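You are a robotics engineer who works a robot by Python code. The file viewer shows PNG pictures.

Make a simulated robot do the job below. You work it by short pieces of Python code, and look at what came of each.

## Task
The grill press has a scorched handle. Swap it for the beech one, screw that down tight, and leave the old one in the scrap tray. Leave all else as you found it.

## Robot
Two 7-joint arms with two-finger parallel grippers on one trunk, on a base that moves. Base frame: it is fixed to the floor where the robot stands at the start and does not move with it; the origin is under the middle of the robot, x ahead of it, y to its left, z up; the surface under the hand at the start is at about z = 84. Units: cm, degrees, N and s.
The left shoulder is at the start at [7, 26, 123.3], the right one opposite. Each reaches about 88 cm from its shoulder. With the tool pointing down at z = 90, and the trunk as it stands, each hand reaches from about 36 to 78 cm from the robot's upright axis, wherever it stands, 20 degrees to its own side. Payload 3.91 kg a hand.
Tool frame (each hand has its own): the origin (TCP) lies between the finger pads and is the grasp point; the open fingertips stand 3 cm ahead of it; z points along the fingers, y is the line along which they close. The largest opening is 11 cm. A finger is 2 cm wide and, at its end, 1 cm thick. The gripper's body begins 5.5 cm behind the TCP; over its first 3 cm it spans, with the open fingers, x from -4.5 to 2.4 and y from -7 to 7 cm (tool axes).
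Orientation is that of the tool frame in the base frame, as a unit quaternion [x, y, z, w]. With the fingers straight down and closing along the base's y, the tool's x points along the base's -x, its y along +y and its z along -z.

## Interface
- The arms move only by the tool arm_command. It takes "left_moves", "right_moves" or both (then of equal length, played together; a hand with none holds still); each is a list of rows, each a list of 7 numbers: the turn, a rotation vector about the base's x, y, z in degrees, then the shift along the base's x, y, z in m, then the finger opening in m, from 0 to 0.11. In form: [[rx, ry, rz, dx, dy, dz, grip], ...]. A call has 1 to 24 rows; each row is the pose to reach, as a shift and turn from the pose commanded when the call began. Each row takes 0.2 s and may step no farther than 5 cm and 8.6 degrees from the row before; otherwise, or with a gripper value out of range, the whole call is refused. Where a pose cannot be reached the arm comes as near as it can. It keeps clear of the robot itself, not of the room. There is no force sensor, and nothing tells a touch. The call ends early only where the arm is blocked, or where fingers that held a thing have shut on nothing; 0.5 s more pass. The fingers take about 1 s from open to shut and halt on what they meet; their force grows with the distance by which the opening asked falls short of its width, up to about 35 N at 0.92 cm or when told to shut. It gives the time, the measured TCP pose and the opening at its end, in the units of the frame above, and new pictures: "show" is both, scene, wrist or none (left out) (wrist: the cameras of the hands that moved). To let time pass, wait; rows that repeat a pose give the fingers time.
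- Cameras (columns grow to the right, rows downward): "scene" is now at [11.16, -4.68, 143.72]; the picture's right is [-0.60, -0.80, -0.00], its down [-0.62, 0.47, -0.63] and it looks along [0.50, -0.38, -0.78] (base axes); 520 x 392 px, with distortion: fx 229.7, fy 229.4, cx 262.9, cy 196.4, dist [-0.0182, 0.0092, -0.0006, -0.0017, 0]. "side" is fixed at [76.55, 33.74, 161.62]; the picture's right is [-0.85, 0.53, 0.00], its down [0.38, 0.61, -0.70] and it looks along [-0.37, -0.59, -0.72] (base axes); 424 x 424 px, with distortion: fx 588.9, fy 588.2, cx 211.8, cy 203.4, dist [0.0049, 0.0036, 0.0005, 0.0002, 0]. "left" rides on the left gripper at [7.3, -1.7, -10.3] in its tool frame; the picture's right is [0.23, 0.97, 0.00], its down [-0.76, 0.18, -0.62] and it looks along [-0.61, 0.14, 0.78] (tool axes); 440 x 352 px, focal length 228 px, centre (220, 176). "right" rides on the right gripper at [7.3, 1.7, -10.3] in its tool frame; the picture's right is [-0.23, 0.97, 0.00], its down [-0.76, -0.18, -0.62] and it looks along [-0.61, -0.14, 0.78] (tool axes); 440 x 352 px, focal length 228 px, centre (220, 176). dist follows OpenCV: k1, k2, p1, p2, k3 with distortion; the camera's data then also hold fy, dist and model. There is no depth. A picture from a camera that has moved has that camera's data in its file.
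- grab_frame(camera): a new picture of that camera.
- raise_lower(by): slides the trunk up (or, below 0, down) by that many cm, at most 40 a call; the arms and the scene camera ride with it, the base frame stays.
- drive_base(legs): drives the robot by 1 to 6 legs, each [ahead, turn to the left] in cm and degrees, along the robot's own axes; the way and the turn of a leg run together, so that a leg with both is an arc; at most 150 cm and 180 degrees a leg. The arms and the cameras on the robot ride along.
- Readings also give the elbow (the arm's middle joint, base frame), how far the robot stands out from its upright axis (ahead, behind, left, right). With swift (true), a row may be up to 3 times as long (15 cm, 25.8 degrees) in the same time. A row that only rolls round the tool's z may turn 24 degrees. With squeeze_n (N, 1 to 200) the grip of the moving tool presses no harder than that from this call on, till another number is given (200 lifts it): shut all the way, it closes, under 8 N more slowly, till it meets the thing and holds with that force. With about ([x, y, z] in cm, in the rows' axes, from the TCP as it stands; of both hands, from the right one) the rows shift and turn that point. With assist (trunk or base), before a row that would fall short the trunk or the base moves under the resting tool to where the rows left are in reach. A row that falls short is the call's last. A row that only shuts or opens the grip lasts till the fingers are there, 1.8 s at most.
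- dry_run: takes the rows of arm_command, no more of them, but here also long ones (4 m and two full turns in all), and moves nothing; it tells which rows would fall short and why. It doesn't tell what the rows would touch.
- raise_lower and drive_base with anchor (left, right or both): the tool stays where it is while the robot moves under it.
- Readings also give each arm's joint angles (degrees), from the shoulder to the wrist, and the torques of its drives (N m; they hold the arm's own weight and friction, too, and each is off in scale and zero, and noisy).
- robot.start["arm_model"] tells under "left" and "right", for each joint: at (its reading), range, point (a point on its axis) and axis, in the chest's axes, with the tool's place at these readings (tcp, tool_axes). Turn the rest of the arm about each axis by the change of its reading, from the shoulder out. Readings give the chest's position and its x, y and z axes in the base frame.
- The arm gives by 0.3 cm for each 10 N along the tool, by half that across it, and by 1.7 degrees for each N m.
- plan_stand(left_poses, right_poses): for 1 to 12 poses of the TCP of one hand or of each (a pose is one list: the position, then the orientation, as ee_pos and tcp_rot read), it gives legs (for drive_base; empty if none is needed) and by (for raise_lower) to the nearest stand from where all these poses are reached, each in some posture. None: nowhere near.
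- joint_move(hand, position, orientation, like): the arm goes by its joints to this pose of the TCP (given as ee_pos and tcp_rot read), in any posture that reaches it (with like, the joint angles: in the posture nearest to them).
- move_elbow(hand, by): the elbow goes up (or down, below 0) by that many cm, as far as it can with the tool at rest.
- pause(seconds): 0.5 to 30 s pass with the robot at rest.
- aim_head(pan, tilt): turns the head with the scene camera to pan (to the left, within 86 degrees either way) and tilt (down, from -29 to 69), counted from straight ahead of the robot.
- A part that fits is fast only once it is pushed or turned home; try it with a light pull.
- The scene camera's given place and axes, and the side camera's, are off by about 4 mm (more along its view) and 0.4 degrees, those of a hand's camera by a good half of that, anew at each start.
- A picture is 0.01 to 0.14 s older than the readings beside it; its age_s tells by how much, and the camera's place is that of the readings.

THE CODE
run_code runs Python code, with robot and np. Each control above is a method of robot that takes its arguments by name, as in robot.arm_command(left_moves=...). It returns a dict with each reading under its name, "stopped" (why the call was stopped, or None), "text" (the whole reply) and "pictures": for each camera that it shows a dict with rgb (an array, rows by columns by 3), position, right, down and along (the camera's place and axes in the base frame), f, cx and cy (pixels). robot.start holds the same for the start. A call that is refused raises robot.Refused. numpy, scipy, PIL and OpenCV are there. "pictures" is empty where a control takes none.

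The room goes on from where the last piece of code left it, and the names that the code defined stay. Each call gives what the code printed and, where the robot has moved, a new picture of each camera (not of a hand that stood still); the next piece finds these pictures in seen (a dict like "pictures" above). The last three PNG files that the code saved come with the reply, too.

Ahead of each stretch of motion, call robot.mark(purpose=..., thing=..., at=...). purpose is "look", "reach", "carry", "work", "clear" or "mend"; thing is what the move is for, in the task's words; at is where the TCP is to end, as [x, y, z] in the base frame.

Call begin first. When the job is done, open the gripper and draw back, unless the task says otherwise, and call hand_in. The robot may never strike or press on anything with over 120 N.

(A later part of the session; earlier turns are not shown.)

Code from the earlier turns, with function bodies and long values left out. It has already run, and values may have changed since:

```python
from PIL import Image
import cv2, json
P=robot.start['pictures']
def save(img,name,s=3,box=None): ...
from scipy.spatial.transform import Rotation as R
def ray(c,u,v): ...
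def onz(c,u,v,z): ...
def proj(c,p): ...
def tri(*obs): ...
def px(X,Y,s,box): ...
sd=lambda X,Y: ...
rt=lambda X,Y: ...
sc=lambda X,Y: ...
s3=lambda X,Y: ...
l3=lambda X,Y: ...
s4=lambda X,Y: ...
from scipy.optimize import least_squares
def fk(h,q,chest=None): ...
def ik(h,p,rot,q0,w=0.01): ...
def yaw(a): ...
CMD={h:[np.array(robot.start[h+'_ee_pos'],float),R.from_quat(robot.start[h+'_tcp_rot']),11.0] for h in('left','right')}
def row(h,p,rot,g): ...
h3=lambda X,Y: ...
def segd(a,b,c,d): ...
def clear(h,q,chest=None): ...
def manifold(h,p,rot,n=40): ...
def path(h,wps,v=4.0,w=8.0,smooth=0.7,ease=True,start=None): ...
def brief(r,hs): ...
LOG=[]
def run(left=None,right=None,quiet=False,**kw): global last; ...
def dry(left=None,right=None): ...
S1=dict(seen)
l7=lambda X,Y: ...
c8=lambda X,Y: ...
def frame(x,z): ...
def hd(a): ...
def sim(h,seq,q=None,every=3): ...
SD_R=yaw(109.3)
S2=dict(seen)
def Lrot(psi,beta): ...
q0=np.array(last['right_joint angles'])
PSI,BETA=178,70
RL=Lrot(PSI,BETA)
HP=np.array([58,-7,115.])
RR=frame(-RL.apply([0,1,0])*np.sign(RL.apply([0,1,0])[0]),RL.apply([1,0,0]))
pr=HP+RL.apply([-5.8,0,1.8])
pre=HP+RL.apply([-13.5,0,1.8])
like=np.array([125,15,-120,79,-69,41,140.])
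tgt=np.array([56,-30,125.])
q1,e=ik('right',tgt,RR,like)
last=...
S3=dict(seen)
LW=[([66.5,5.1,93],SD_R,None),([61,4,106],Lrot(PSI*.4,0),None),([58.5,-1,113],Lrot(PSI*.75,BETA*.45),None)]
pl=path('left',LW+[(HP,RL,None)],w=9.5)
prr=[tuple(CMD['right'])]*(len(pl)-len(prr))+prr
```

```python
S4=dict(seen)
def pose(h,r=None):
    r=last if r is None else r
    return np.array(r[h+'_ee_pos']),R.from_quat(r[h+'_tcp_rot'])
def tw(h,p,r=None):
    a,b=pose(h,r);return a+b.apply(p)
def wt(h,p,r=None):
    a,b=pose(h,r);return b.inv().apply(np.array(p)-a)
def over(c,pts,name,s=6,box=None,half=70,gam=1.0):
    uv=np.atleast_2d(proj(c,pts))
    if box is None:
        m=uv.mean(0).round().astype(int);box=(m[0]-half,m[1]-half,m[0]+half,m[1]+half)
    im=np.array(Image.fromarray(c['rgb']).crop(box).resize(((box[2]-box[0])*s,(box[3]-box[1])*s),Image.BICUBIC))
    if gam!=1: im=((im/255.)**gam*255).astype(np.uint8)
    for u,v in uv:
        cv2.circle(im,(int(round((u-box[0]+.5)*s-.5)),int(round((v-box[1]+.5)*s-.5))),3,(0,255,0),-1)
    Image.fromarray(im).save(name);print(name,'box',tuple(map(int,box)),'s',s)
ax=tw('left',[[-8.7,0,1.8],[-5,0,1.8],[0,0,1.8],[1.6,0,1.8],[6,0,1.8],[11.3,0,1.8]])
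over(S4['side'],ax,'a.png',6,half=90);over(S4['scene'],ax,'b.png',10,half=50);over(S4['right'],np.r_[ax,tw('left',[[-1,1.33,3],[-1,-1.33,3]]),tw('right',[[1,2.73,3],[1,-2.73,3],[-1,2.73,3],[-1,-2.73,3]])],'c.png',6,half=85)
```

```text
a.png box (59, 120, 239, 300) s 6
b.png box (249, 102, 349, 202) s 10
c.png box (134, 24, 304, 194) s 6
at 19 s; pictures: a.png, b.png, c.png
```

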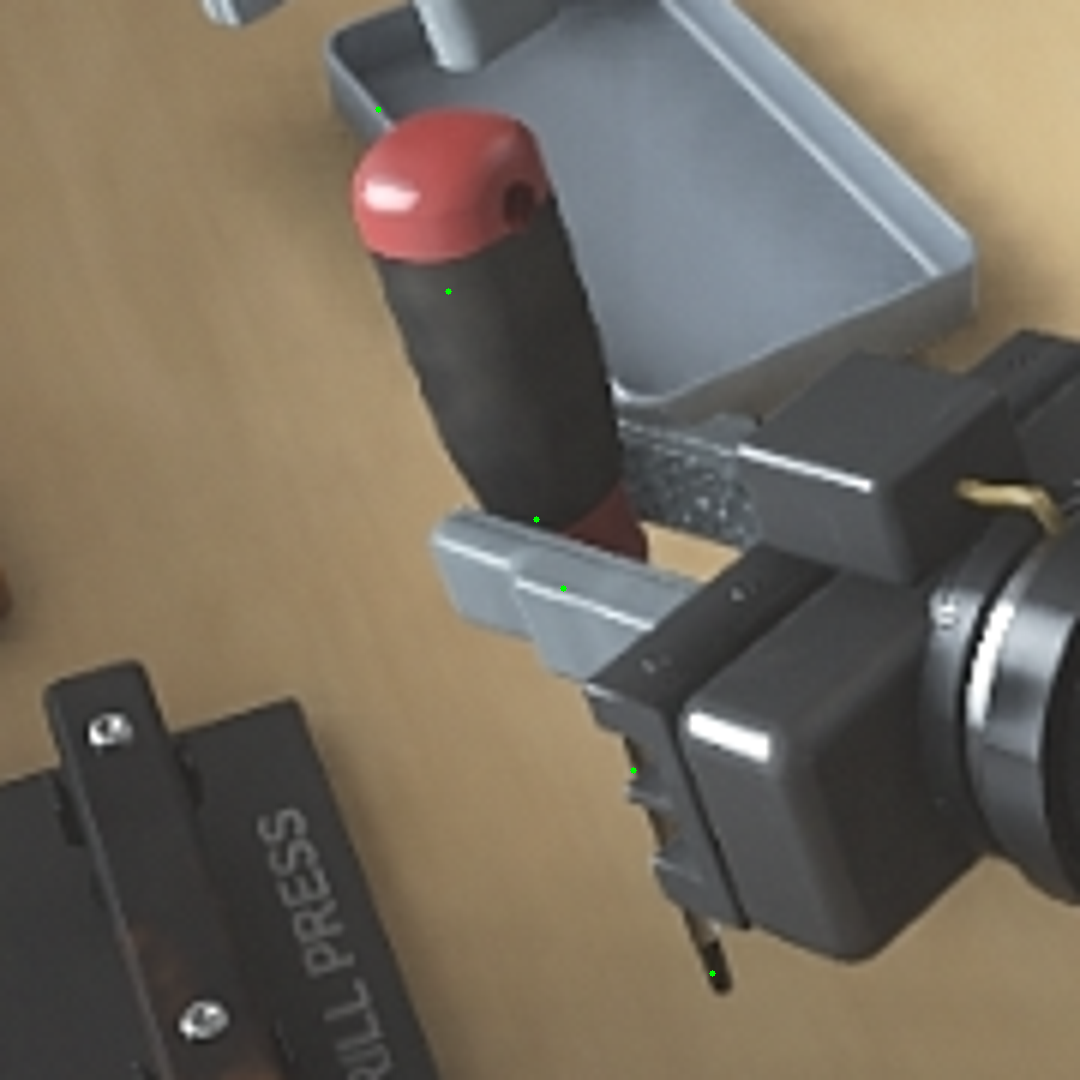

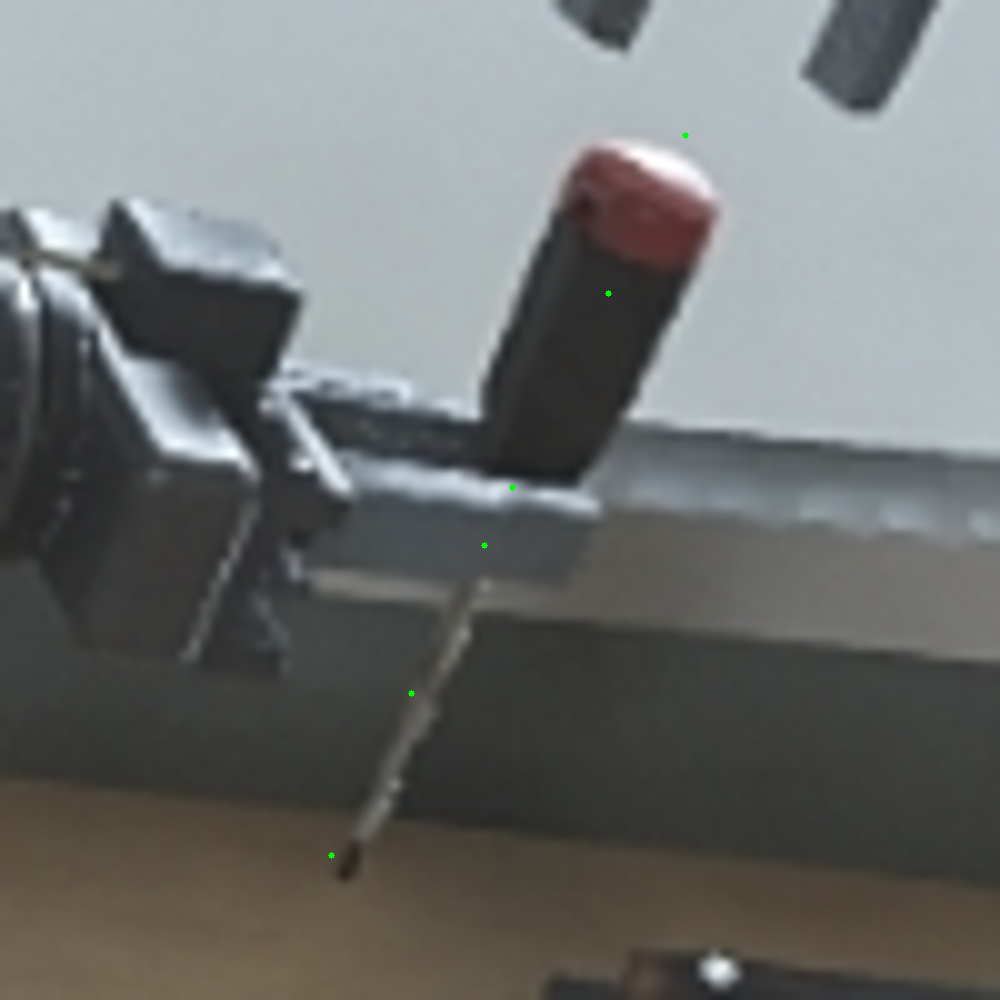

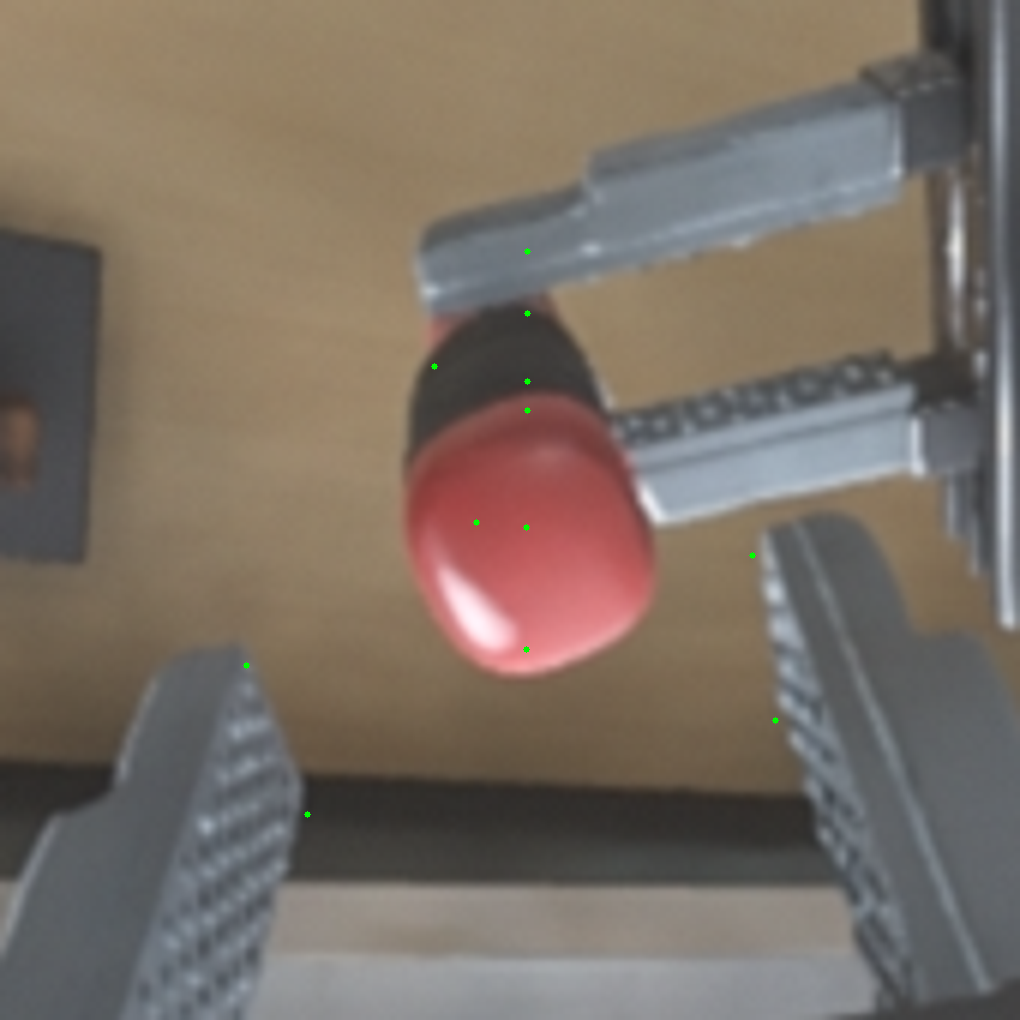

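```python
a6=lambda X,Y:(S4['side'],*px(X,Y,6,(59,120)))
b10=lambda X,Y:(S4['scene'],*px(X,Y,10,(249,102)))
c6=lambda X,Y:(S4['right'],*px(X,Y,6,(134,24)))
for nm,o in(('tip',(a6(722,994),b10(342,882))),('butt',(a6(445,170),b10(645,180))),('butt3',(a6(445,170),b10(645,180),c6(531,565))),
   ('Lfinger tip far',(a6(455,585),)),('Rfinger +y',(a6(452,62),b10(590,20)))):
    if len(o)>1:
        p,e=tri(*o);print(nm,p,e,'inL',wt('left',p),'inR',wt('right',p))
over(S4['left'],np.r_[tw('left',[[-5,0,1.5],[0,0,1.8],[1.6,0,1.9],[4,0,2.05],[6,0,2.2],[7,0,2.25]]),tw('left',[[1,1.5,3],[1,-1.5,3],[1,1.5,-3],[1,-1.5,-3]])],'a.png',5,box=(130,0,330,240),gam=0.7)
over(S4['scene'],np.r_[tw('left',[[x,y,3] for x in(-1,1) for y in(-1.5,-2.5)]),tw('right',[[x,y,3] for x in(-1,1) for y in(-2.75,-3.75,2.75,3.75)])],'b.png',10,box=(249,85,359,195))
over(S4['side'],np.r_[tw('left',[[x,y,3] for x in(-1,1) for y in(1.5,2.5)]),tw('right',[[x,y,3] for x in(-1,1) for y in(-2.75,-3.75,2.75,3.75)])],'c.png',7,box=(70,80,200,240))
```

```text
tip [ 57.34  -5.14 102.91] [0.15, 0.15] inL [12.1  -0.25  2.24] inR [-0.21 -0.28 25.44]
butt [ 58.92 -10.52 121.8 ] [0.15, 0.15] inL [-7.57 -0.33  1.05] inR [-0.02  0.82  5.77]
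butt3 [ 58.93 -10.78 121.62] [0.22, 0.29, 0.3] inL [-7.49 -0.4   1.35] inR [0.04 0.52 5.85]
Rfinger +y [ 59.12  -9.   125.2 ] [0.05, 0.05] inL [-10.29   0.33  -1.41] inR [-0.66  3.27  3.03]
a.png box (130, 0, 330, 240) s 5
b.png box (249, 85, 359, 195) s 10
c.png box (70, 80, 200, 240) s 7
at 19 s; pictures: a.png, b.png, c.png
```

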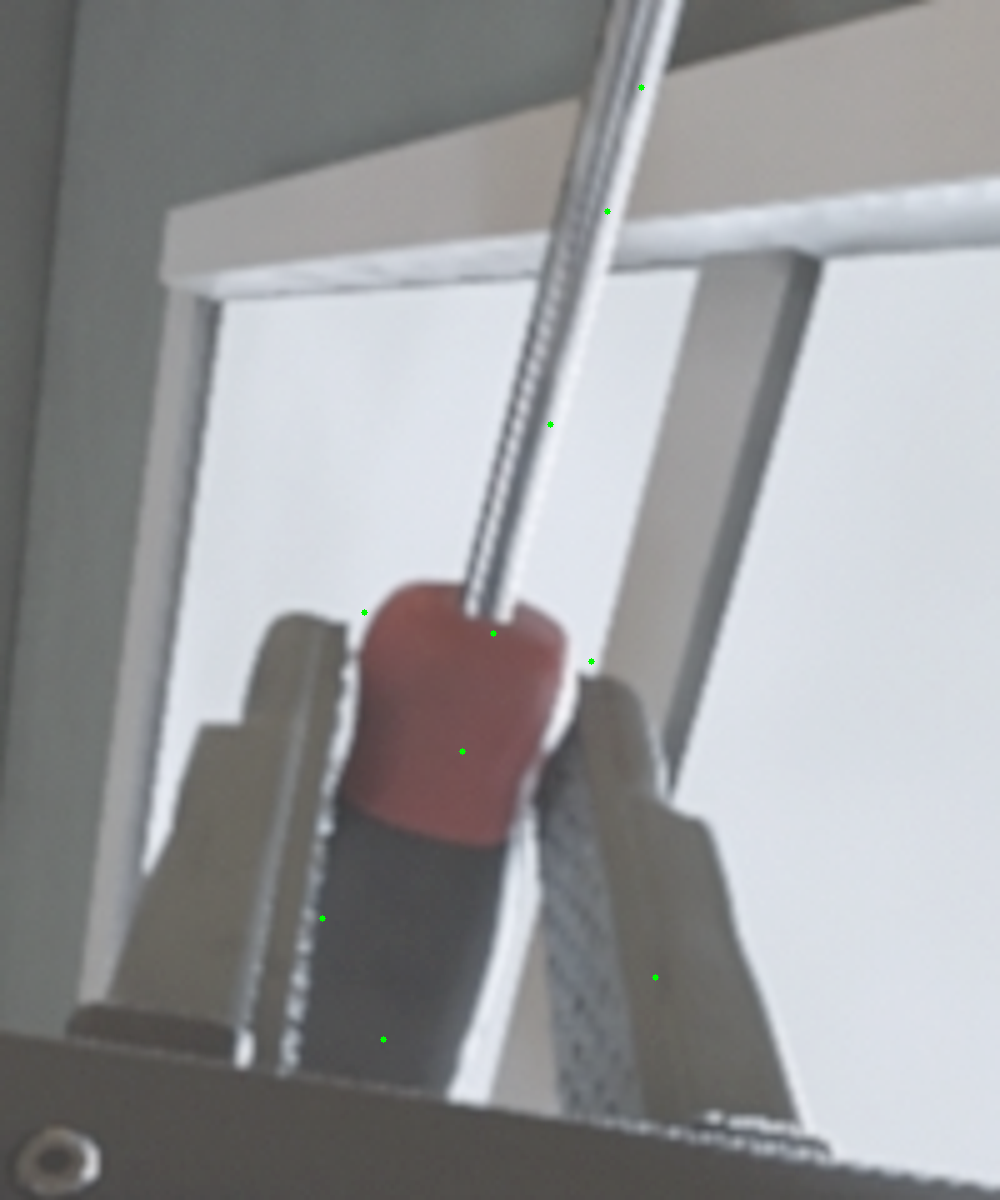

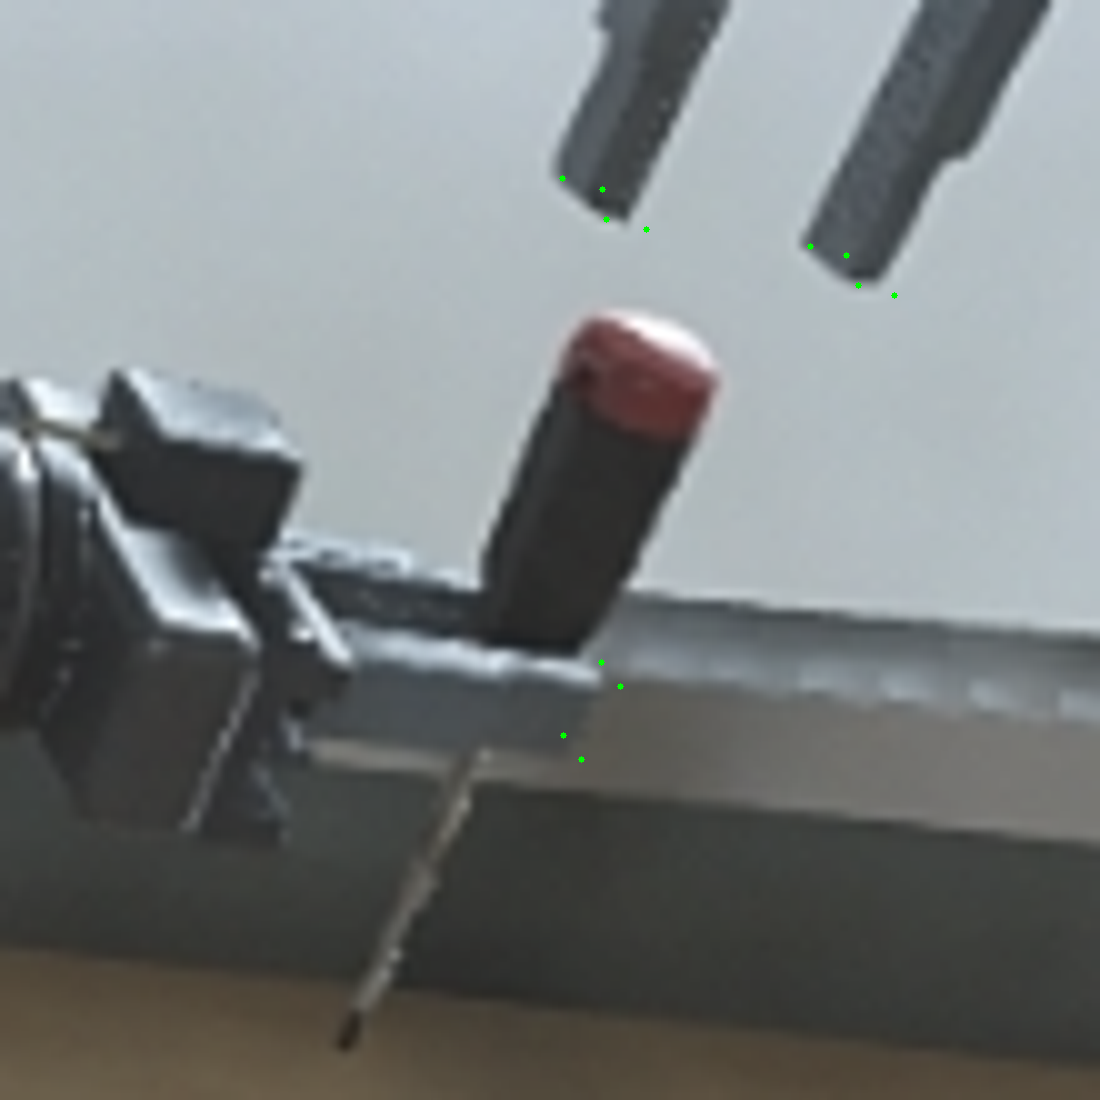

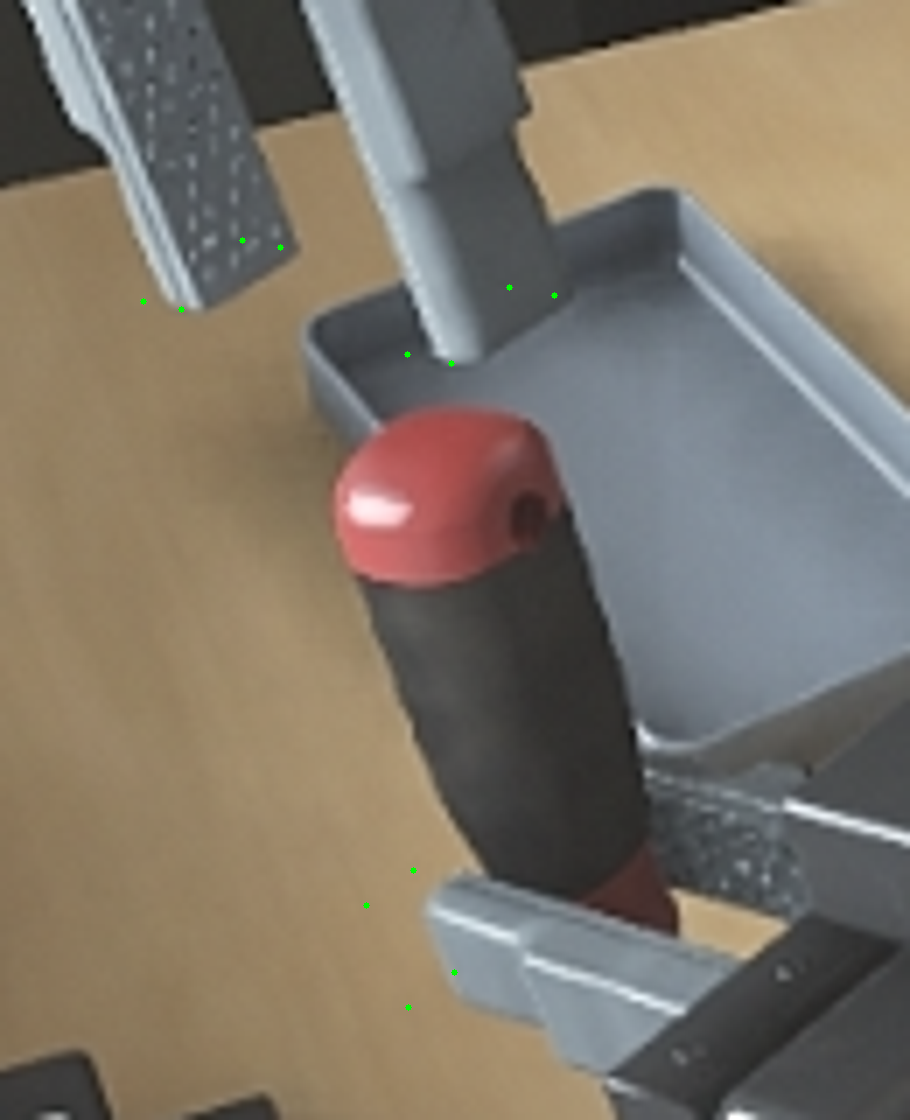

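```python
tip=tri(a6(722-15,994-2),b10(342+8,882+4))[0];butt=tri(a6(445-15,170-2),b10(645+8,180+4))[0]
print(wt('right',tip),wt('right',butt),wt('left',tip),wt('left',butt))
# right camera: cap centre at various depths
o,d=ray(*c6(531,560+21));o=wt('right',o);d=pose('right')[1].inv().apply(d)
for z in(5.5,5.8,6.1,6.4): print(z,o+d*(z-o[2])/d[2])
# left fingers in right camera
for X,Y in((600,275),(880,205),(630,466),(910,392)):
    o,d=ray(*c6(X,Y+18));o=wt('left',o);d=pose('left')[1].inv().apply(d);print('Lf',o+d*(-1-o[0])/d[0])
print(proj(S1['left'],tw('left',[[1,-2.96,3],[1,2.96,3]],LOG[0])),px(165,835,7,(150,0)),px(828,978,7,(150,0)))
for h in('left','right'):
    c=S4[h];print(h,wt(h,c['position']),pose(h)[1].inv().apply([c['right'],c['down'],c['along']]).round(4).tolist())
    c=P[h];print(h,wt(h,c['position'],robot.start),pose(h,robot.start)[1].inv().apply([c['right'],c['down'],c['along']]).round(4).tolist())
```

```text
[-0.27 -0.67 25.55] [-0.09  0.51  5.79] [12.21 -0.19  2.62] [-7.55 -0.26  1.36]
5.5 [0.11 0.23 5.5 ]
5.8 [-0.03  0.2   5.8 ]
6.1 [-0.17  0.17  6.1 ]
6.4 [-0.3   0.14  6.4 ]
Lf [-1.   -1.8   0.21]
Lf [-1.   -1.79 -4.08]
Lf [-1.    1.28  0.31]
Lf [-1.    1.12 -4.35]
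[[175.82 114.77]
 [267.25 134.61]] (173.14285714285714, 118.85714285714286) (267.8571428571429, 139.28571428571428)
left [  7.36  -1.87 -10.4 ] [[0.2296, 0.9733, -0.0005], [-0.7622, 0.1795, -0.6219], [-0.6053, 0.1433, 0.783]]
left [  7.31  -1.69 -10.41] [[0.2262, 0.974, -0.0017], [-0.7624, 0.1759, -0.6227], [-0.6062, 0.1423, 0.7824]]
right [  7.21   1.75 -10.19] [[-0.2302, 0.9731, -0.0005], [-0.7609, -0.1803, -0.6234], [-0.6067, -0.1432, 0.7819]]
right [  7.47   1.6  -10.22] [[-0.2269, 0.974, 0.0019], [-0.7628, -0.1766, -0.622], [-0.6054, -0.1427, 0.7829]]
at 19 s; pictures: none, as the robot has not moved
```

```python
g=robot.grab_frame(camera='right');print(g['text']);print({k:v for k,v in g['pictures']['right'].items() if k!='rgb'});print({k:v for k,v in S4['right'].items() if k!='rgb'})
for S,rr,h in((S1,LOG[0],'left'),(S2,LOG[1],'left'),(S4,LOG[2],'left'),(S4,LOG[2],'right')):
    c=S[h];print(h,wt(h,c['position'],rr),pose(h,rr)[1].inv().apply([c['right'],c['along']]).round(4).tolist())
    p,ro,_,_=fk(h,rr[h+'_joint angles'],np.zeros(3));A=np.array(rr['chest axes']).T;p=A@p+rr['chest position'];ro=R.from_matrix(A)*ro
    print('   fk-read',p-pose(h,rr)[0],np.degrees((ro*pose(h,rr)[1].inv()).as_rotvec()),rr['chest position'],rr['chest axes'])
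print(np.abs(g['pictures']['right']['rgb'].astype(float)-S4['right']['rgb']).mean())
```

```text
taken
{'position': array([ 53.43, -16.97, 137.16]), 'right': array([-0.05,  0.94,  0.33]), 'down': array([ 0.84, -0.13,  0.52]), 'along': array([ 0.54,  0.3 , -0.79]), 'f': 227.6, 'cx': 220.0, 'cy': 176.0, 'age_s': 0.032}
{'position': array([ 53.43, -16.97, 137.16]), 'right': array([-0.05,  0.94,  0.33]), 'down': array([ 0.84, -0.13,  0.52]), 'along': array([ 0.54,  0.3 , -0.79]), 'f': 227.6, 'cx': 220.0, 'cy': 176.0, 'age_s': 0.032}
left [  7.24  -1.59 -10.21] [[0.2272, 0.9738, 0.0038], [-0.6085, 0.139, 0.7813]]
   fk-read [-0.01 -0.05 -0.13] [ 0.17 -0.   -0.02] [0.06, -0.03, 123.22] [[1.0, 0.0, 0.0], [0.0, 1.0, -0.0002], [0.0, 0.0002, 1.0]]
left [  7.06  -1.58 -10.41] [[0.2298, 0.9732, -0.0007], [-0.606, 0.1437, 0.7824]]
   fk-read [-0.02  0.04  0.02] [0.01 0.12 0.15] [0.08, -0.08, 123.22] [[1.0, 0.0, -0.0002], [0.0, 1.0, 0.0002], [0.0002, -0.0002, 1.0]]
left [  7.36  -1.87 -10.4 ] [[0.2296, 0.9733, -0.0005], [-0.6053, 0.1433, 0.783]]
   fk-read [-0.06  0.01  0.12] [0.07 0.01 0.08] [0.03, -0.01, 123.47] [[1.0, 0.0, -0.0004], [0.0, 1.0, 0.0001], [0.0004, -0.0001, 1.0]]
right [  7.21   1.75 -10.19] [[-0.2302, 0.9731, -0.0005], [-0.6067, -0.1432, 0.7819]]
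   fk-read [0.19 0.04 0.14] [ 0.12 -0.   -0.12] [0.03, -0.01, 123.47] [[1.0, 0.0, -0.0004], [0.0, 1.0, 0.0001], [0.0004, -0.0001, 1.0]]
2.898594610881543
at 19 s; pictures: none, as the robot has not moved
```

```python
dL=np.array([1,0,0.052]);dL/=np.linalg.norm(dL)
RR=frame(RR.apply([1,0,0]),RL.apply(dL))
pr=HP+RL.apply(np.array([0,0,1.83])-5.3*dL);pre=pr-RL.apply(dL)*8
robot.mark(purpose="reach",thing="screwdriver",at=pr.tolist())
prr=path('right',[(pr-RL.apply(dL)*5,RR,5.2),(pr,RR,4.6)],v=2.2)
r=run(right=prr+[(pr,RR,0)])
```

```text
{"right joints allow a turn about the tool's z of": [40.0, -340.0]}
t 20.9 stopped None chest z 123.47
  right [58.95, -10.16, 119.34] dp [-0.02 -0.04 -0.1 ] dr [-0.13 -0.15 -0.11] grip 2.88 
    q [123.7, 11.5, -115.3, 70.5, -70.4, 49.5, 136.3] tau [26.67, -1.46, 8.48, -3.73, 0.7, 0.9, 0.04] elbow [38.93, -30.59, 143.05] clr 24.9
at 21 s; pictures: scene, right, side
```

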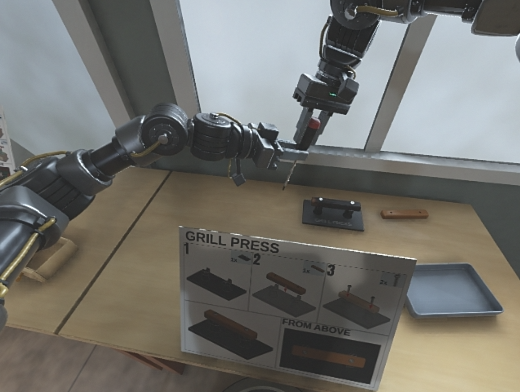

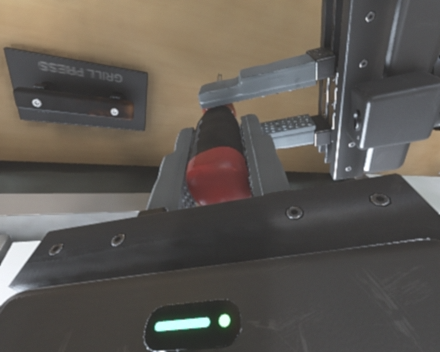

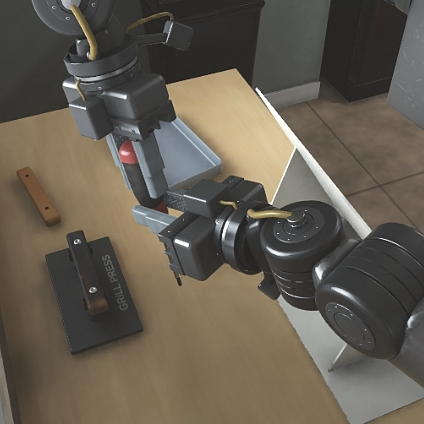

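```python
S5=dict(seen)
VIEWS=[]  # (name, pictures, commanded right pose)
VIEWS.append(('P',P,(np.array([46.72,-46.28,114.1]),yaw(0))))
RR0=frame(-RL.apply([0,1,0])*np.sign(RL.apply([0,1,0])[0]),RL.apply([1,0,0]))
VIEWS.append(('S3',S3,(tgt.copy(),RR0)))
VIEWS.append(('S4',S4,(HP+RL.apply([-13.5,0,1.8]),RR0)))
VIEWS.append(('S5',S5,(pr.copy(),RR)))
V={n:(p,q) for n,p,q in VIEWS}
def keep(n): V[n]=(dict(seen),(CMD['right'][0].copy(),CMD['right'][1]));return V[n][0]
PARK=np.array([53,10,120.])
pl=[(HP,RL,5.5)]+path('left',[(HP+RL.apply([0,0,-7]),RL,5.5),(PARK,RL,5.5)],start=(HP,RL,5.5))
print(proj(P['side'],PARK))
prr=path('right',[([63,-16.5,115],yaw(5),0),([64.55,-18.8,110.5],yaw(5),0)],v=3,w=5)
if dry(left=pl):
    robot.mark(purpose="clear",thing="screwdriver",at=PARK.tolist())
    r=run(left=pl)
    if dry(right=prr):
        robot.mark(purpose="reach",thing="left screw",at=[64.55,-18.8,108.2])
        r=run(right=prr)
```

```text
[296.21 266.39]
7 rows: every row is in reach
{"left joints allow a turn about the tool's z of": [260.0, -80.0]}
t 23.2 stopped None chest z 123.43
  left [52.93, 9.98, 119.86] dp [-0.07 -0.02 -0.14] dr [ 0.01 -0.19  0.01] grip 5.45 
    q [78.0, 47.7, -57.6, 118.0, -44.1, 6.2, 91.3] tau [16.02, 2.09, 8.53, -1.14, 1.95, -0.08, 0.03] elbow [34.19, 51.93, 119.14] clr 21.3
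8 rows: every row is in reach
{"right joints allow a turn about the tool's z of": [40.0, -320.0]}
t 25.4 stopped None chest z 123.27
  right [64.62, -18.68, 110.45] dp [ 0.07  0.12 -0.05] dr [-0.12  0.11 -0.19] grip 2.88 
    q [117.6, 7.4, -129.6, 62.1, -71.5, 40.4, 136.9] tau [28.62, 0.65, 5.09, -5.23, -0.02, 0.09, 0.01] elbow [41.65, -28.4, 138.9] clr 23.0
at 25 s; pictures: scene, right, left, side
```

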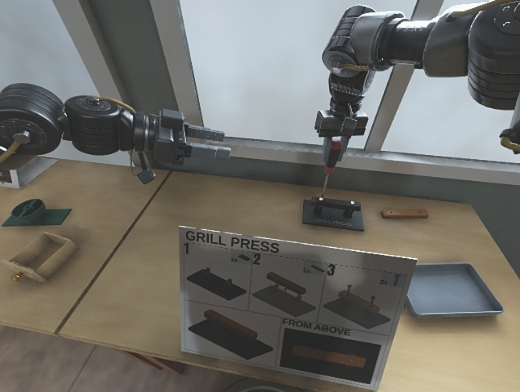

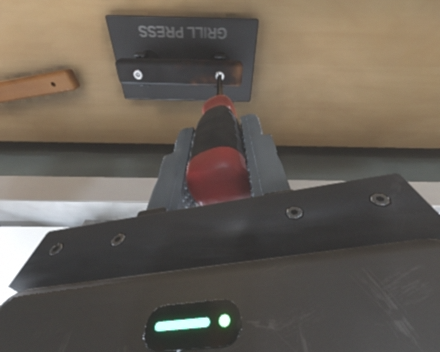

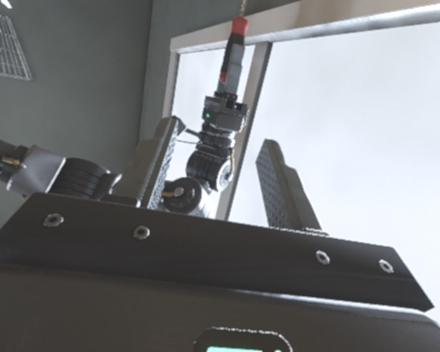

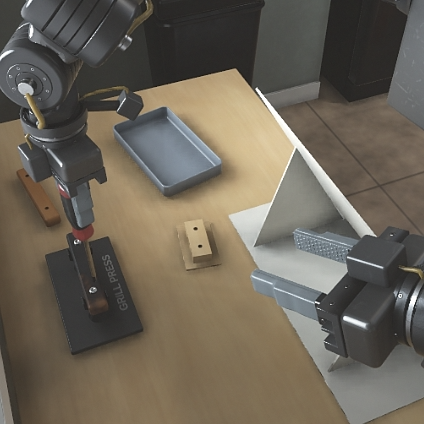

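```python
def avg(cam,n=6):
    ims=[robot.grab_frame(camera=cam)['pictures'][cam] for i in range(n)]
    c=dict(ims[-1]);c['rgb']=np.mean([i['rgb'] for i in ims],0).round().astype(np.uint8);return c
def keep(n,cams=('right','side','scene'),k=5):
    V[n]=({c:avg(c,k) for c in cams},(CMD['right'][0].copy(),CMD['right'][1]));return V[n][0]
def zoom(c,u,v,half=20,s=16,gam=1.0,pts=None,halfv=None):
    u=int(round(u));v=int(round(v));hv=halfv or half;box=(u-half,v-hv,u+half,v+hv)
    im=np.array(Image.fromarray(c['rgb']).crop(box).resize((2*half*s,2*hv*s),Image.LANCZOS))
    im=np.ascontiguousarray(((im/255.)**gam*255).astype(np.uint8))
    st=5 if s>=10 else 10
    for a in range(box[0],box[2]):
        X=int((a-box[0]+.5)*s);cv2.line(im,(X,0),(X,10 if a%st==0 else 4),(255,255,0),1)
        if a%st==0: cv2.putText(im,str(a),(X-14,24),0,0.45,(255,255,0),1)
    for a in range(box[1],box[3]):
        Y=int((a-box[1]+.5)*s);cv2.line(im,(0,Y),(10 if a%st==0 else 4,Y),(255,255,0),1)
        if a%st==0: cv2.putText(im,str(a),(12,Y+4),0,0.45,(255,255,0),1)
    if pts is not None:
        for a,b in np.atleast_2d(pts): cv2.circle(im,(int(round((a-box[0]+.5)*s)),int(round((b-box[1]+.5)*s))),2,(0,255,0),-1)
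    return im
def tile(ims,name):
    Hh=max(i.shape[0] for i in ims)
    Image.fromarray(np.hstack([np.pad(i,((0,Hh-i.shape[0]),(0,0),(0,0))) for i in ims])).save(name)
S=keep('S6')
tile([zoom(S['right'],220,80,gam=.7),zoom(S['right'],138,75,gam=.7)],'a.png')
tile([zoom(S['side'],90,280,gam=.7),zoom(S['scene'],322,190,gam=.7)],'b.png')
tile([zoom(S5['right'],220,80,gam=.7),zoom(S5['side'],178,275,gam=.7)],'c.png')
```

```text
at 25 s; pictures: a.png, b.png, c.png
```

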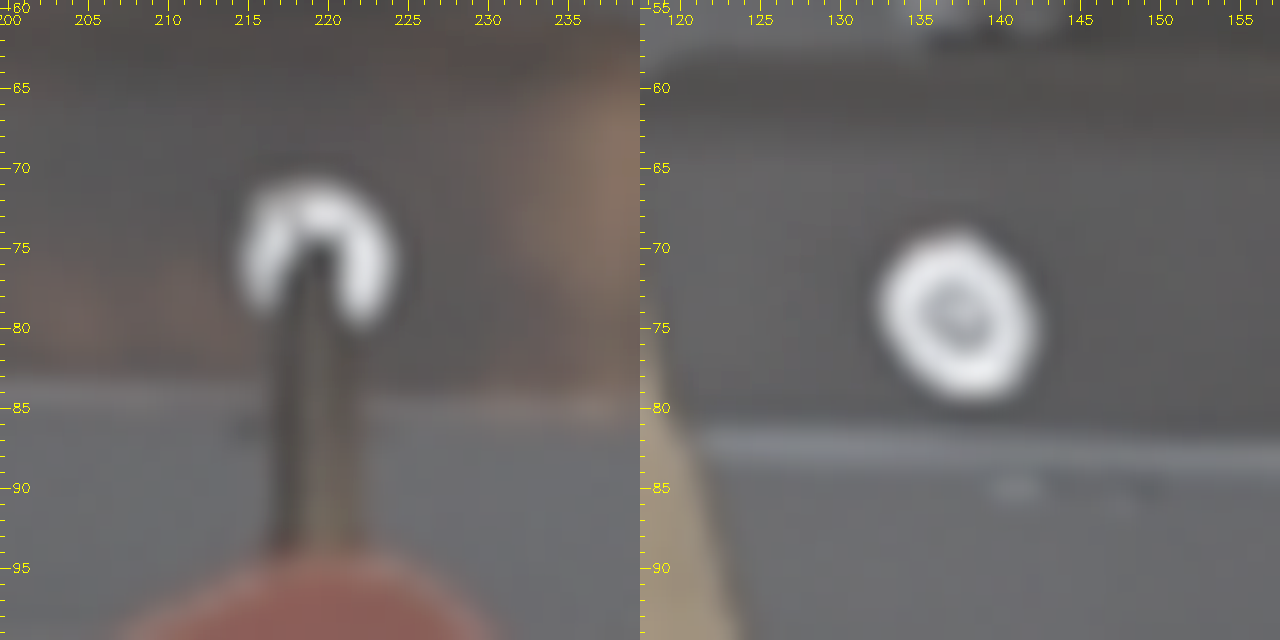

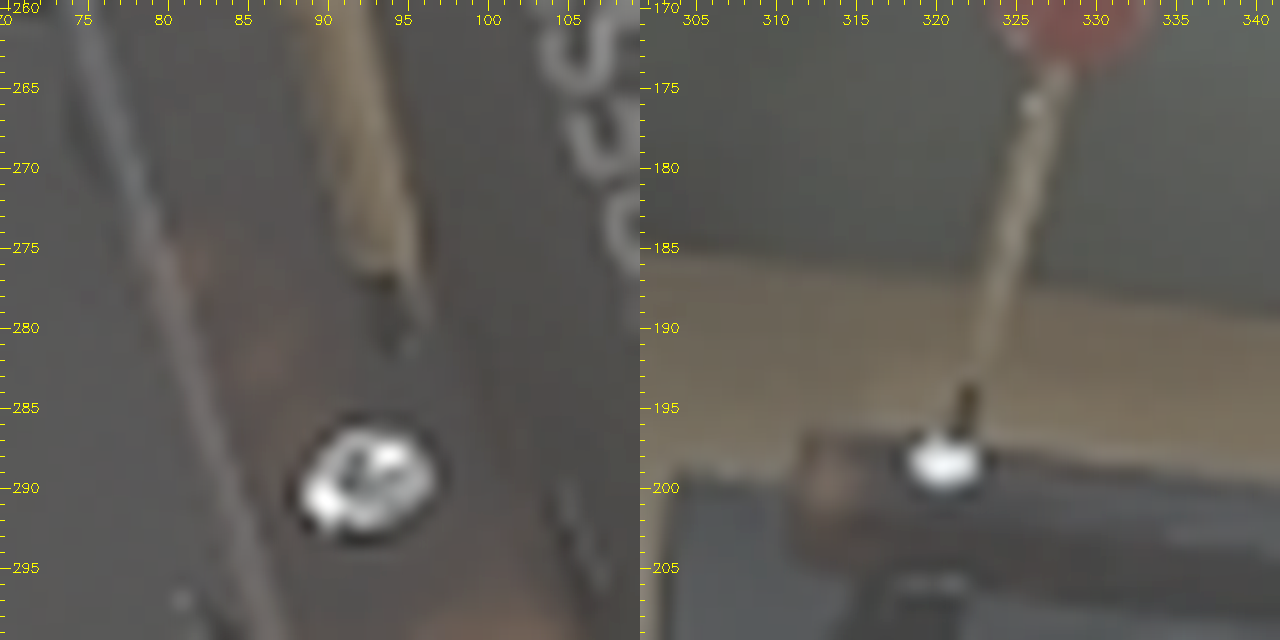

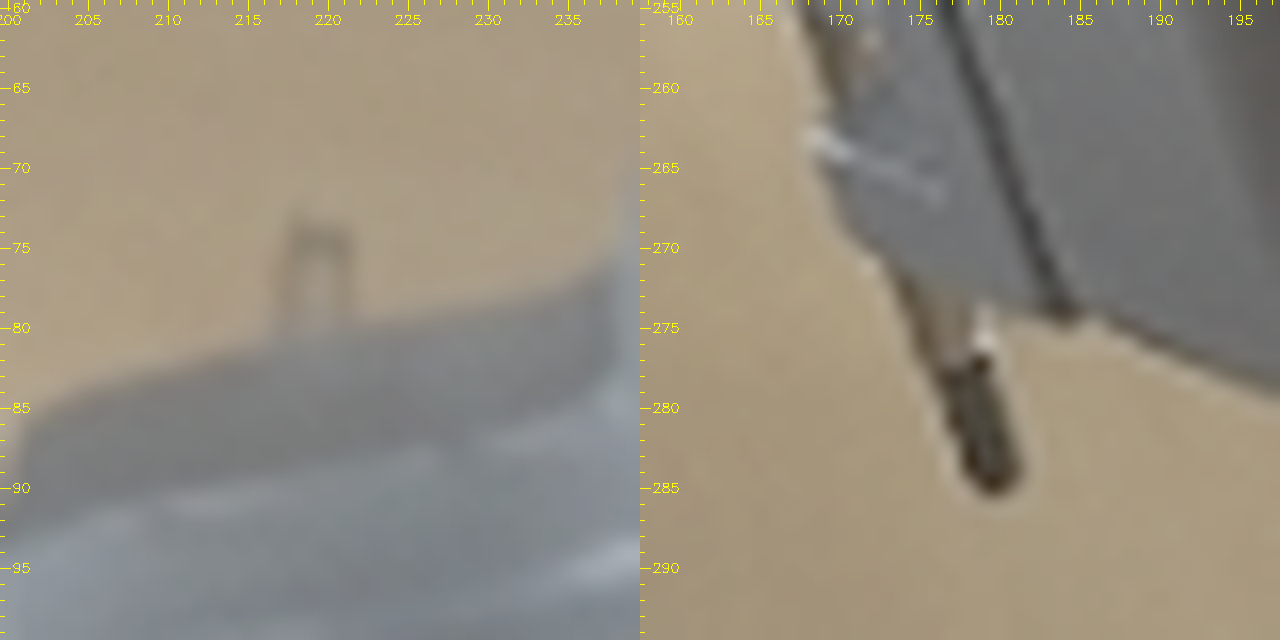

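```python
from scipy import ndimage as ndi
CAMR=R.from_matrix(np.array([[-0.2272,0.9738,0],[-0.7620,-0.1778,-0.6227],[-0.6064,-0.1415,0.7825]]).T);CAMP=np.array([7.3,1.7,-10.3])
def mkcam(base,pos,rot):
    c=dict(base);M=rot.as_matrix();c['position']=pos;c['right'],c['down'],c['along']=M[:,0],M[:,1],M[:,2];return c
def crot(c): return R.from_matrix(np.array([c['right'],c['down'],c['along']]).T)
OFF={'right':np.zeros(6),'side':np.zeros(6),'scene':np.zeros(6)}
def cam(n,name,off=None,dv=None):
    off=OFF[name] if off is None else off;c=V[n][0][name]
    if name=='right':
        p,ro=V[n][1]
        if dv is not None: p=p+dv[:3];ro=R.from_rotvec(np.radians(dv[3:]))*ro
        return mkcam(c,p+ro.apply(CAMP+off[:3]),ro*CAMR*R.from_rotvec(np.radians(off[3:])))
    return mkcam(c,np.array(c['position'])+off[:3],crot(c)*R.from_rotvec(np.radians(off[3:])))
def blob(c,uv,bright,rad=7):
    g=c['rgb'].astype(float).mean(2);u,v=uv
    if not(rad+4<u<g.shape[1]-rad-4 and rad+4<v<g.shape[0]-rad-4): return None
    sg=1 if bright else -1
    gs=ndi.gaussian_filter(sg*g,1.5 if bright else 1);u=int(round(u));v=int(round(v))
    w=gs[v-4:v+5,u-4:u+5];j,i=np.unravel_index(w.argmax(),w.shape);u+=i-4;v+=j-4
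    w=sg*g[v-rad:v+rad+1,u-rad:u+rad+1];W=cv2.resize(w,None,fx=8,fy=8,interpolation=cv2.INTER_CUBIC)
    bg=np.median(w);pk=w[rad-2:rad+3,rad-2:rad+3].max()
    m=ndi.binary_fill_holes(W>bg+(pk-bg)*(0.25 if bright else 0.5));lab,_=ndi.label(m);k=lab[rad*8+4,rad*8+4]
    if k==0: return None
    y,x=np.nonzero(lab==k)
    return np.array([u-rad+(x.mean()+.5)/8-.5,v-rad+(y.mean()+.5)/8-.5]),np.sqrt(len(x)/64/np.pi)*2
PT={'sL':np.array([64.55,-18.79,91.03]),'sR':np.array([62.95,-28.65,91.03]),'h1':np.array([63.4,-43.6,85.8]),'h2':np.array([63.5,-53.5,85.8])}
OBS=[]
for n,name,ks in(('P','side','sL sR h1 h2'),('P','right','sL h1 h2'),('S3','right','sL sR h1 h2'),('S4','right','sL sR'),('S5','right','sL sR'),('S6','right','sR h1'),('S4','scene','sL sR'),('S6','scene','sR')):
    for k in ks.split():
        c=cam(n,name);uv=proj(c,PT[k]);b=blob(c,uv,k[0]=='s',8 if k[0]=='s' else 4)
        print(n,name,k,uv,b)
        if b is not None: OBS.append((n,name,k,b[0],0.3))
OBS.append(('S6','right','sL',np.array([219.4,75.8]),0.4))
```

```text
P side sL [ 92.53 289.55] (array([ 92.37, 289.49]), np.float64(6.614205544310272))
P side sR [ 76.46 241.5 ] (array([ 76.53, 241.29]), np.float64(5.2661892136309305))
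P side h1 [ 46.22 207.28] (array([ 46.38, 207.68]), np.float64(2.985410660720923))
P side h2 [ 26.77 175.24] (array([ 26.64, 175.36]), np.float64(2.5892859976731213))
P right sL [406.09 138.48] (array([406.39, 139.72]), np.float64(7.419414797806448))
P right h1 [252.67 145.71] (array([253.18, 146.64]), np.float64(2.5583680412822147))
P right h2 [204.12 155.74] (array([204.14, 156.79]), np.float64(2.447080859684159))
S3 right sL [214.09 115.04] (array([213.17, 116.7 ]), np.float64(5.875093895679864))
S3 right sR [165.47 109.56] (array([164.7 , 111.26]), np.float64(6.821504708383107))
S3 right h1 [ 81.74 107.41] (array([ 81.34, 109.89]), np.float64(3.002024092604617))
S3 right h2 [ 18.66 110.39] (array([ 17.58, 113.38]), np.float64(3.4750368785233863))
S4 right sL [123.48  95.61] (array([123.74,  97.49]), np.float64(7.300480228580751))
S4 right sR [58.15 87.29] (array([58.31, 89.1 ]), np.float64(8.2642219811855))
S5 right sL [113.97 110.1 ] (array([113.97, 111.51]), np.float64(8.031036090567056))
S5 right sR [ 36.68 101.13] (array([ 36.24, 102.52]), np.float64(9.15613817467036))
S6 right sR [138.47  71.19] (array([137.42,  74.33]), np.float64(9.87130254363693))
S6 right h1 [52.27 80.46] (array([52.76, 83.82]), np.float64(3.8730289679282204))
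S4 scene sL [320.91 201.39] (array([320.45, 198.54]), np.float64(3.3733630743029304))
S4 scene sR [352.56 204.98] (array([351.97, 202.17]), np.float64(3.661803374772078))
S6 scene sR [352.69 204.83] (array([352.05, 202.12]), np.float64(3.615328436175876))
at 25 s; pictures: none, as the robot has not moved
```

```python
PT['T_tip1']=np.array([0,0,17.2])
OBS+=[('S5','side','T_tip1',np.array([179.7,284.8]),.5),('S5','right','T_tip1',np.array([219.4,74.4]),.5),('S6','right','T_tip1',np.array([219.4,74.6]),.5),
('S6','side','T_tip1',np.array([94.8,281.3]),.6),('S5','scene','T_tip1',np.array([282.7,189.7]),.6),('S6','scene','T_tip1',np.array([321.3,197.3]),.7)]
for k,o in {'c1':(sd(1000,1250),rt(1330,460)),'c3':(sd(316,738),rt(700,752)),'b1':(sd(1235,530),rt(872,80)),'b2':(sd(1303,835),rt(1190,125)),'b3':(sd(1290,503),rt(950,32)),'b4':(sd(1350,745),rt(1225,70))}.items():
    PT[k]=tri(*o)[0];OBS+=[('P','side',k,np.array(o[0][1:]),1.0),('P','right',k,np.array(o[1][1:]),1.0)]
DV={}
def BA(show=True):
    ks=sorted({o[2] for o in OBS});vs=sorted({o[0] for o in OBS});cs=['right','side','scene']
    sig=np.r_[[.2,.2,.25,.25,.25,.25],[.4]*6,[.4]*6]
    def un(x):
        off={c:x[6*i:6*i+6] for i,c in enumerate(cs)};j=18
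        pt={k:x[j+3*i:j+3*i+3] for i,k in enumerate(ks)};j+=3*len(ks)
        return off,pt,{v:x[j+6*i:j+6*i+6] for i,v in enumerate(vs)},x[j:]
    def f(x):
        off,pt,dv,rest=un(x);out=[];cc={}
        for n,name,k,uv,s in OBS:
            if (n,name) not in cc: cc[n,name]=cam(n,name,off[name],dv[n])
            p=pt[k]
            if k.startswith('T_'):
                a,ro=V[n][1];p=a+dv[n][:3]+(R.from_rotvec(np.radians(dv[n][3:]))*ro).apply(p)
            out.append((proj(cc[n,name],p)-uv)/(s if name!='scene' else np.hypot(s,.6)))
        return np.r_[np.concatenate(out),x[:18]/sig,rest/np.tile([.05,.05,.05,.08,.08,.08],len(vs))]
    x0=np.r_[np.concatenate([OFF[c] for c in cs]),np.concatenate([PT[k] for k in ks]),np.concatenate([DV.get(v,np.zeros(6)) for v in vs])]
    s=least_squares(f,x0,loss='soft_l1',f_scale=2,max_nfev=15);off,pt,dv,_=un(s.x);sd_=np.sqrt(np.diag(np.linalg.pinv(s.jac.T@s.jac)));so,sp,_,_=un(sd_)
    OFF.update(off);PT.update(pt);DV.update(dv)
    print('cost',round(s.cost,1),'n',len(OBS))
    for c in cs: print(c,off[c],so[c])
    for k in ks:
        if show is True or k in show: print(k,pt[k],sp[k])
    for o,e in zip(OBS,s.fun[:2*len(OBS)].reshape(-1,2)):
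        if np.abs(e).max()>1.8: print('  big',o[:3],e*o[4])
BA();print(DV)
```

```text
cost 8.7 n 39
right [-0.05  0.02 -0.05 -0.1  -0.02  0.12] [0.17 0.15 0.18 0.18 0.16 0.11]
side [-0.07 -0.01  0.02 -0.03 -0.26  0.01] [0.29 0.27 0.32 0.19 0.17 0.29]
scene [-0.15  0.   -0.01 -0.2   0.11  0.15] [0.36 0.32 0.35 0.29 0.26 0.36]
T_tip1 [ 0.19  0.01 17.57] [0.19 0.18 0.22]
b1 [ 45.63 -29.08  84.29] [0.23 0.22 0.33]
b2 [ 48.94 -19.82  84.21] [0.23 0.22 0.31]
b3 [ 44.73 -27.77  86.  ] [0.23 0.22 0.32]
b4 [ 47.35 -20.3   86.02] [0.23 0.22 0.3 ]
c1 [ 60.33 -13.11  84.78] [0.24 0.23 0.31]
c3 [ 67.72 -34.44  84.65] [0.26 0.27 0.32]
h1 [ 63.83 -43.6   85.91] [0.22 0.21 0.23]
h2 [ 63.96 -53.66  85.85] [0.23 0.22 0.25]
sL [ 64.91 -18.83  91.25] [0.2  0.19 0.23]
sR [ 63.28 -28.72  91.23] [0.2  0.2  0.22]
{'P': array([ 0.01, -0.03,  0.01, -0.06, -0.03, -0.  ]), 'S3': array([-0.03,  0.05, -0.  ,  0.1 ,  0.05, -0.  ]), 'S4': array([-0.01, -0.03,  0.  , -0.05,  0.01, -0.  ]), 'S5': array([ 0.06, -0.02,  0.01, -0.03, -0.06,  0.02]), 'S6': array([-0.03,  0.04, -0.03,  0.05,  0.03, -0.03])}
at 25 s; pictures: none, as the robot has not moved
```

```python
TIP=PT['T_tip1'].copy()
def at(tip,a,g=0): 
    ro=yaw(a);return (np.array(tip,float)-ro.apply(TIP),ro,g)
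sL=PT['sL'].copy()
r=run(right=path('right',[at([sL[0],sL[1],91.65],0)],v=1))
S=keep('S7')
tile([zoom(S['right'],220,78,gam=.7,half=15),zoom(S['side'],92,284,gam=.7,half=15),zoom(S['scene'],322,194,gam=.7,half=15)],'a.png')
```

```text
{"right joints allow a turn about the tool's z of": [30.0, -320.0]}
t 26.5 stopped None chest z 123.27
  right [65.17, -18.81, 109.13] dp [ 0.07  0.03 -0.09] dr [-0.11  0.23  0.11] grip 2.88 
    q [115.5, 7.1, -129.0, 60.1, -71.9, 39.4, 140.4] tau [29.56, 0.63, 5.6, -4.86, 0.07, -0.07, 0.02] elbow [42.0, -28.53, 137.71] clr 22.4
at 26 s; pictures: scene, right, side, a.png
```

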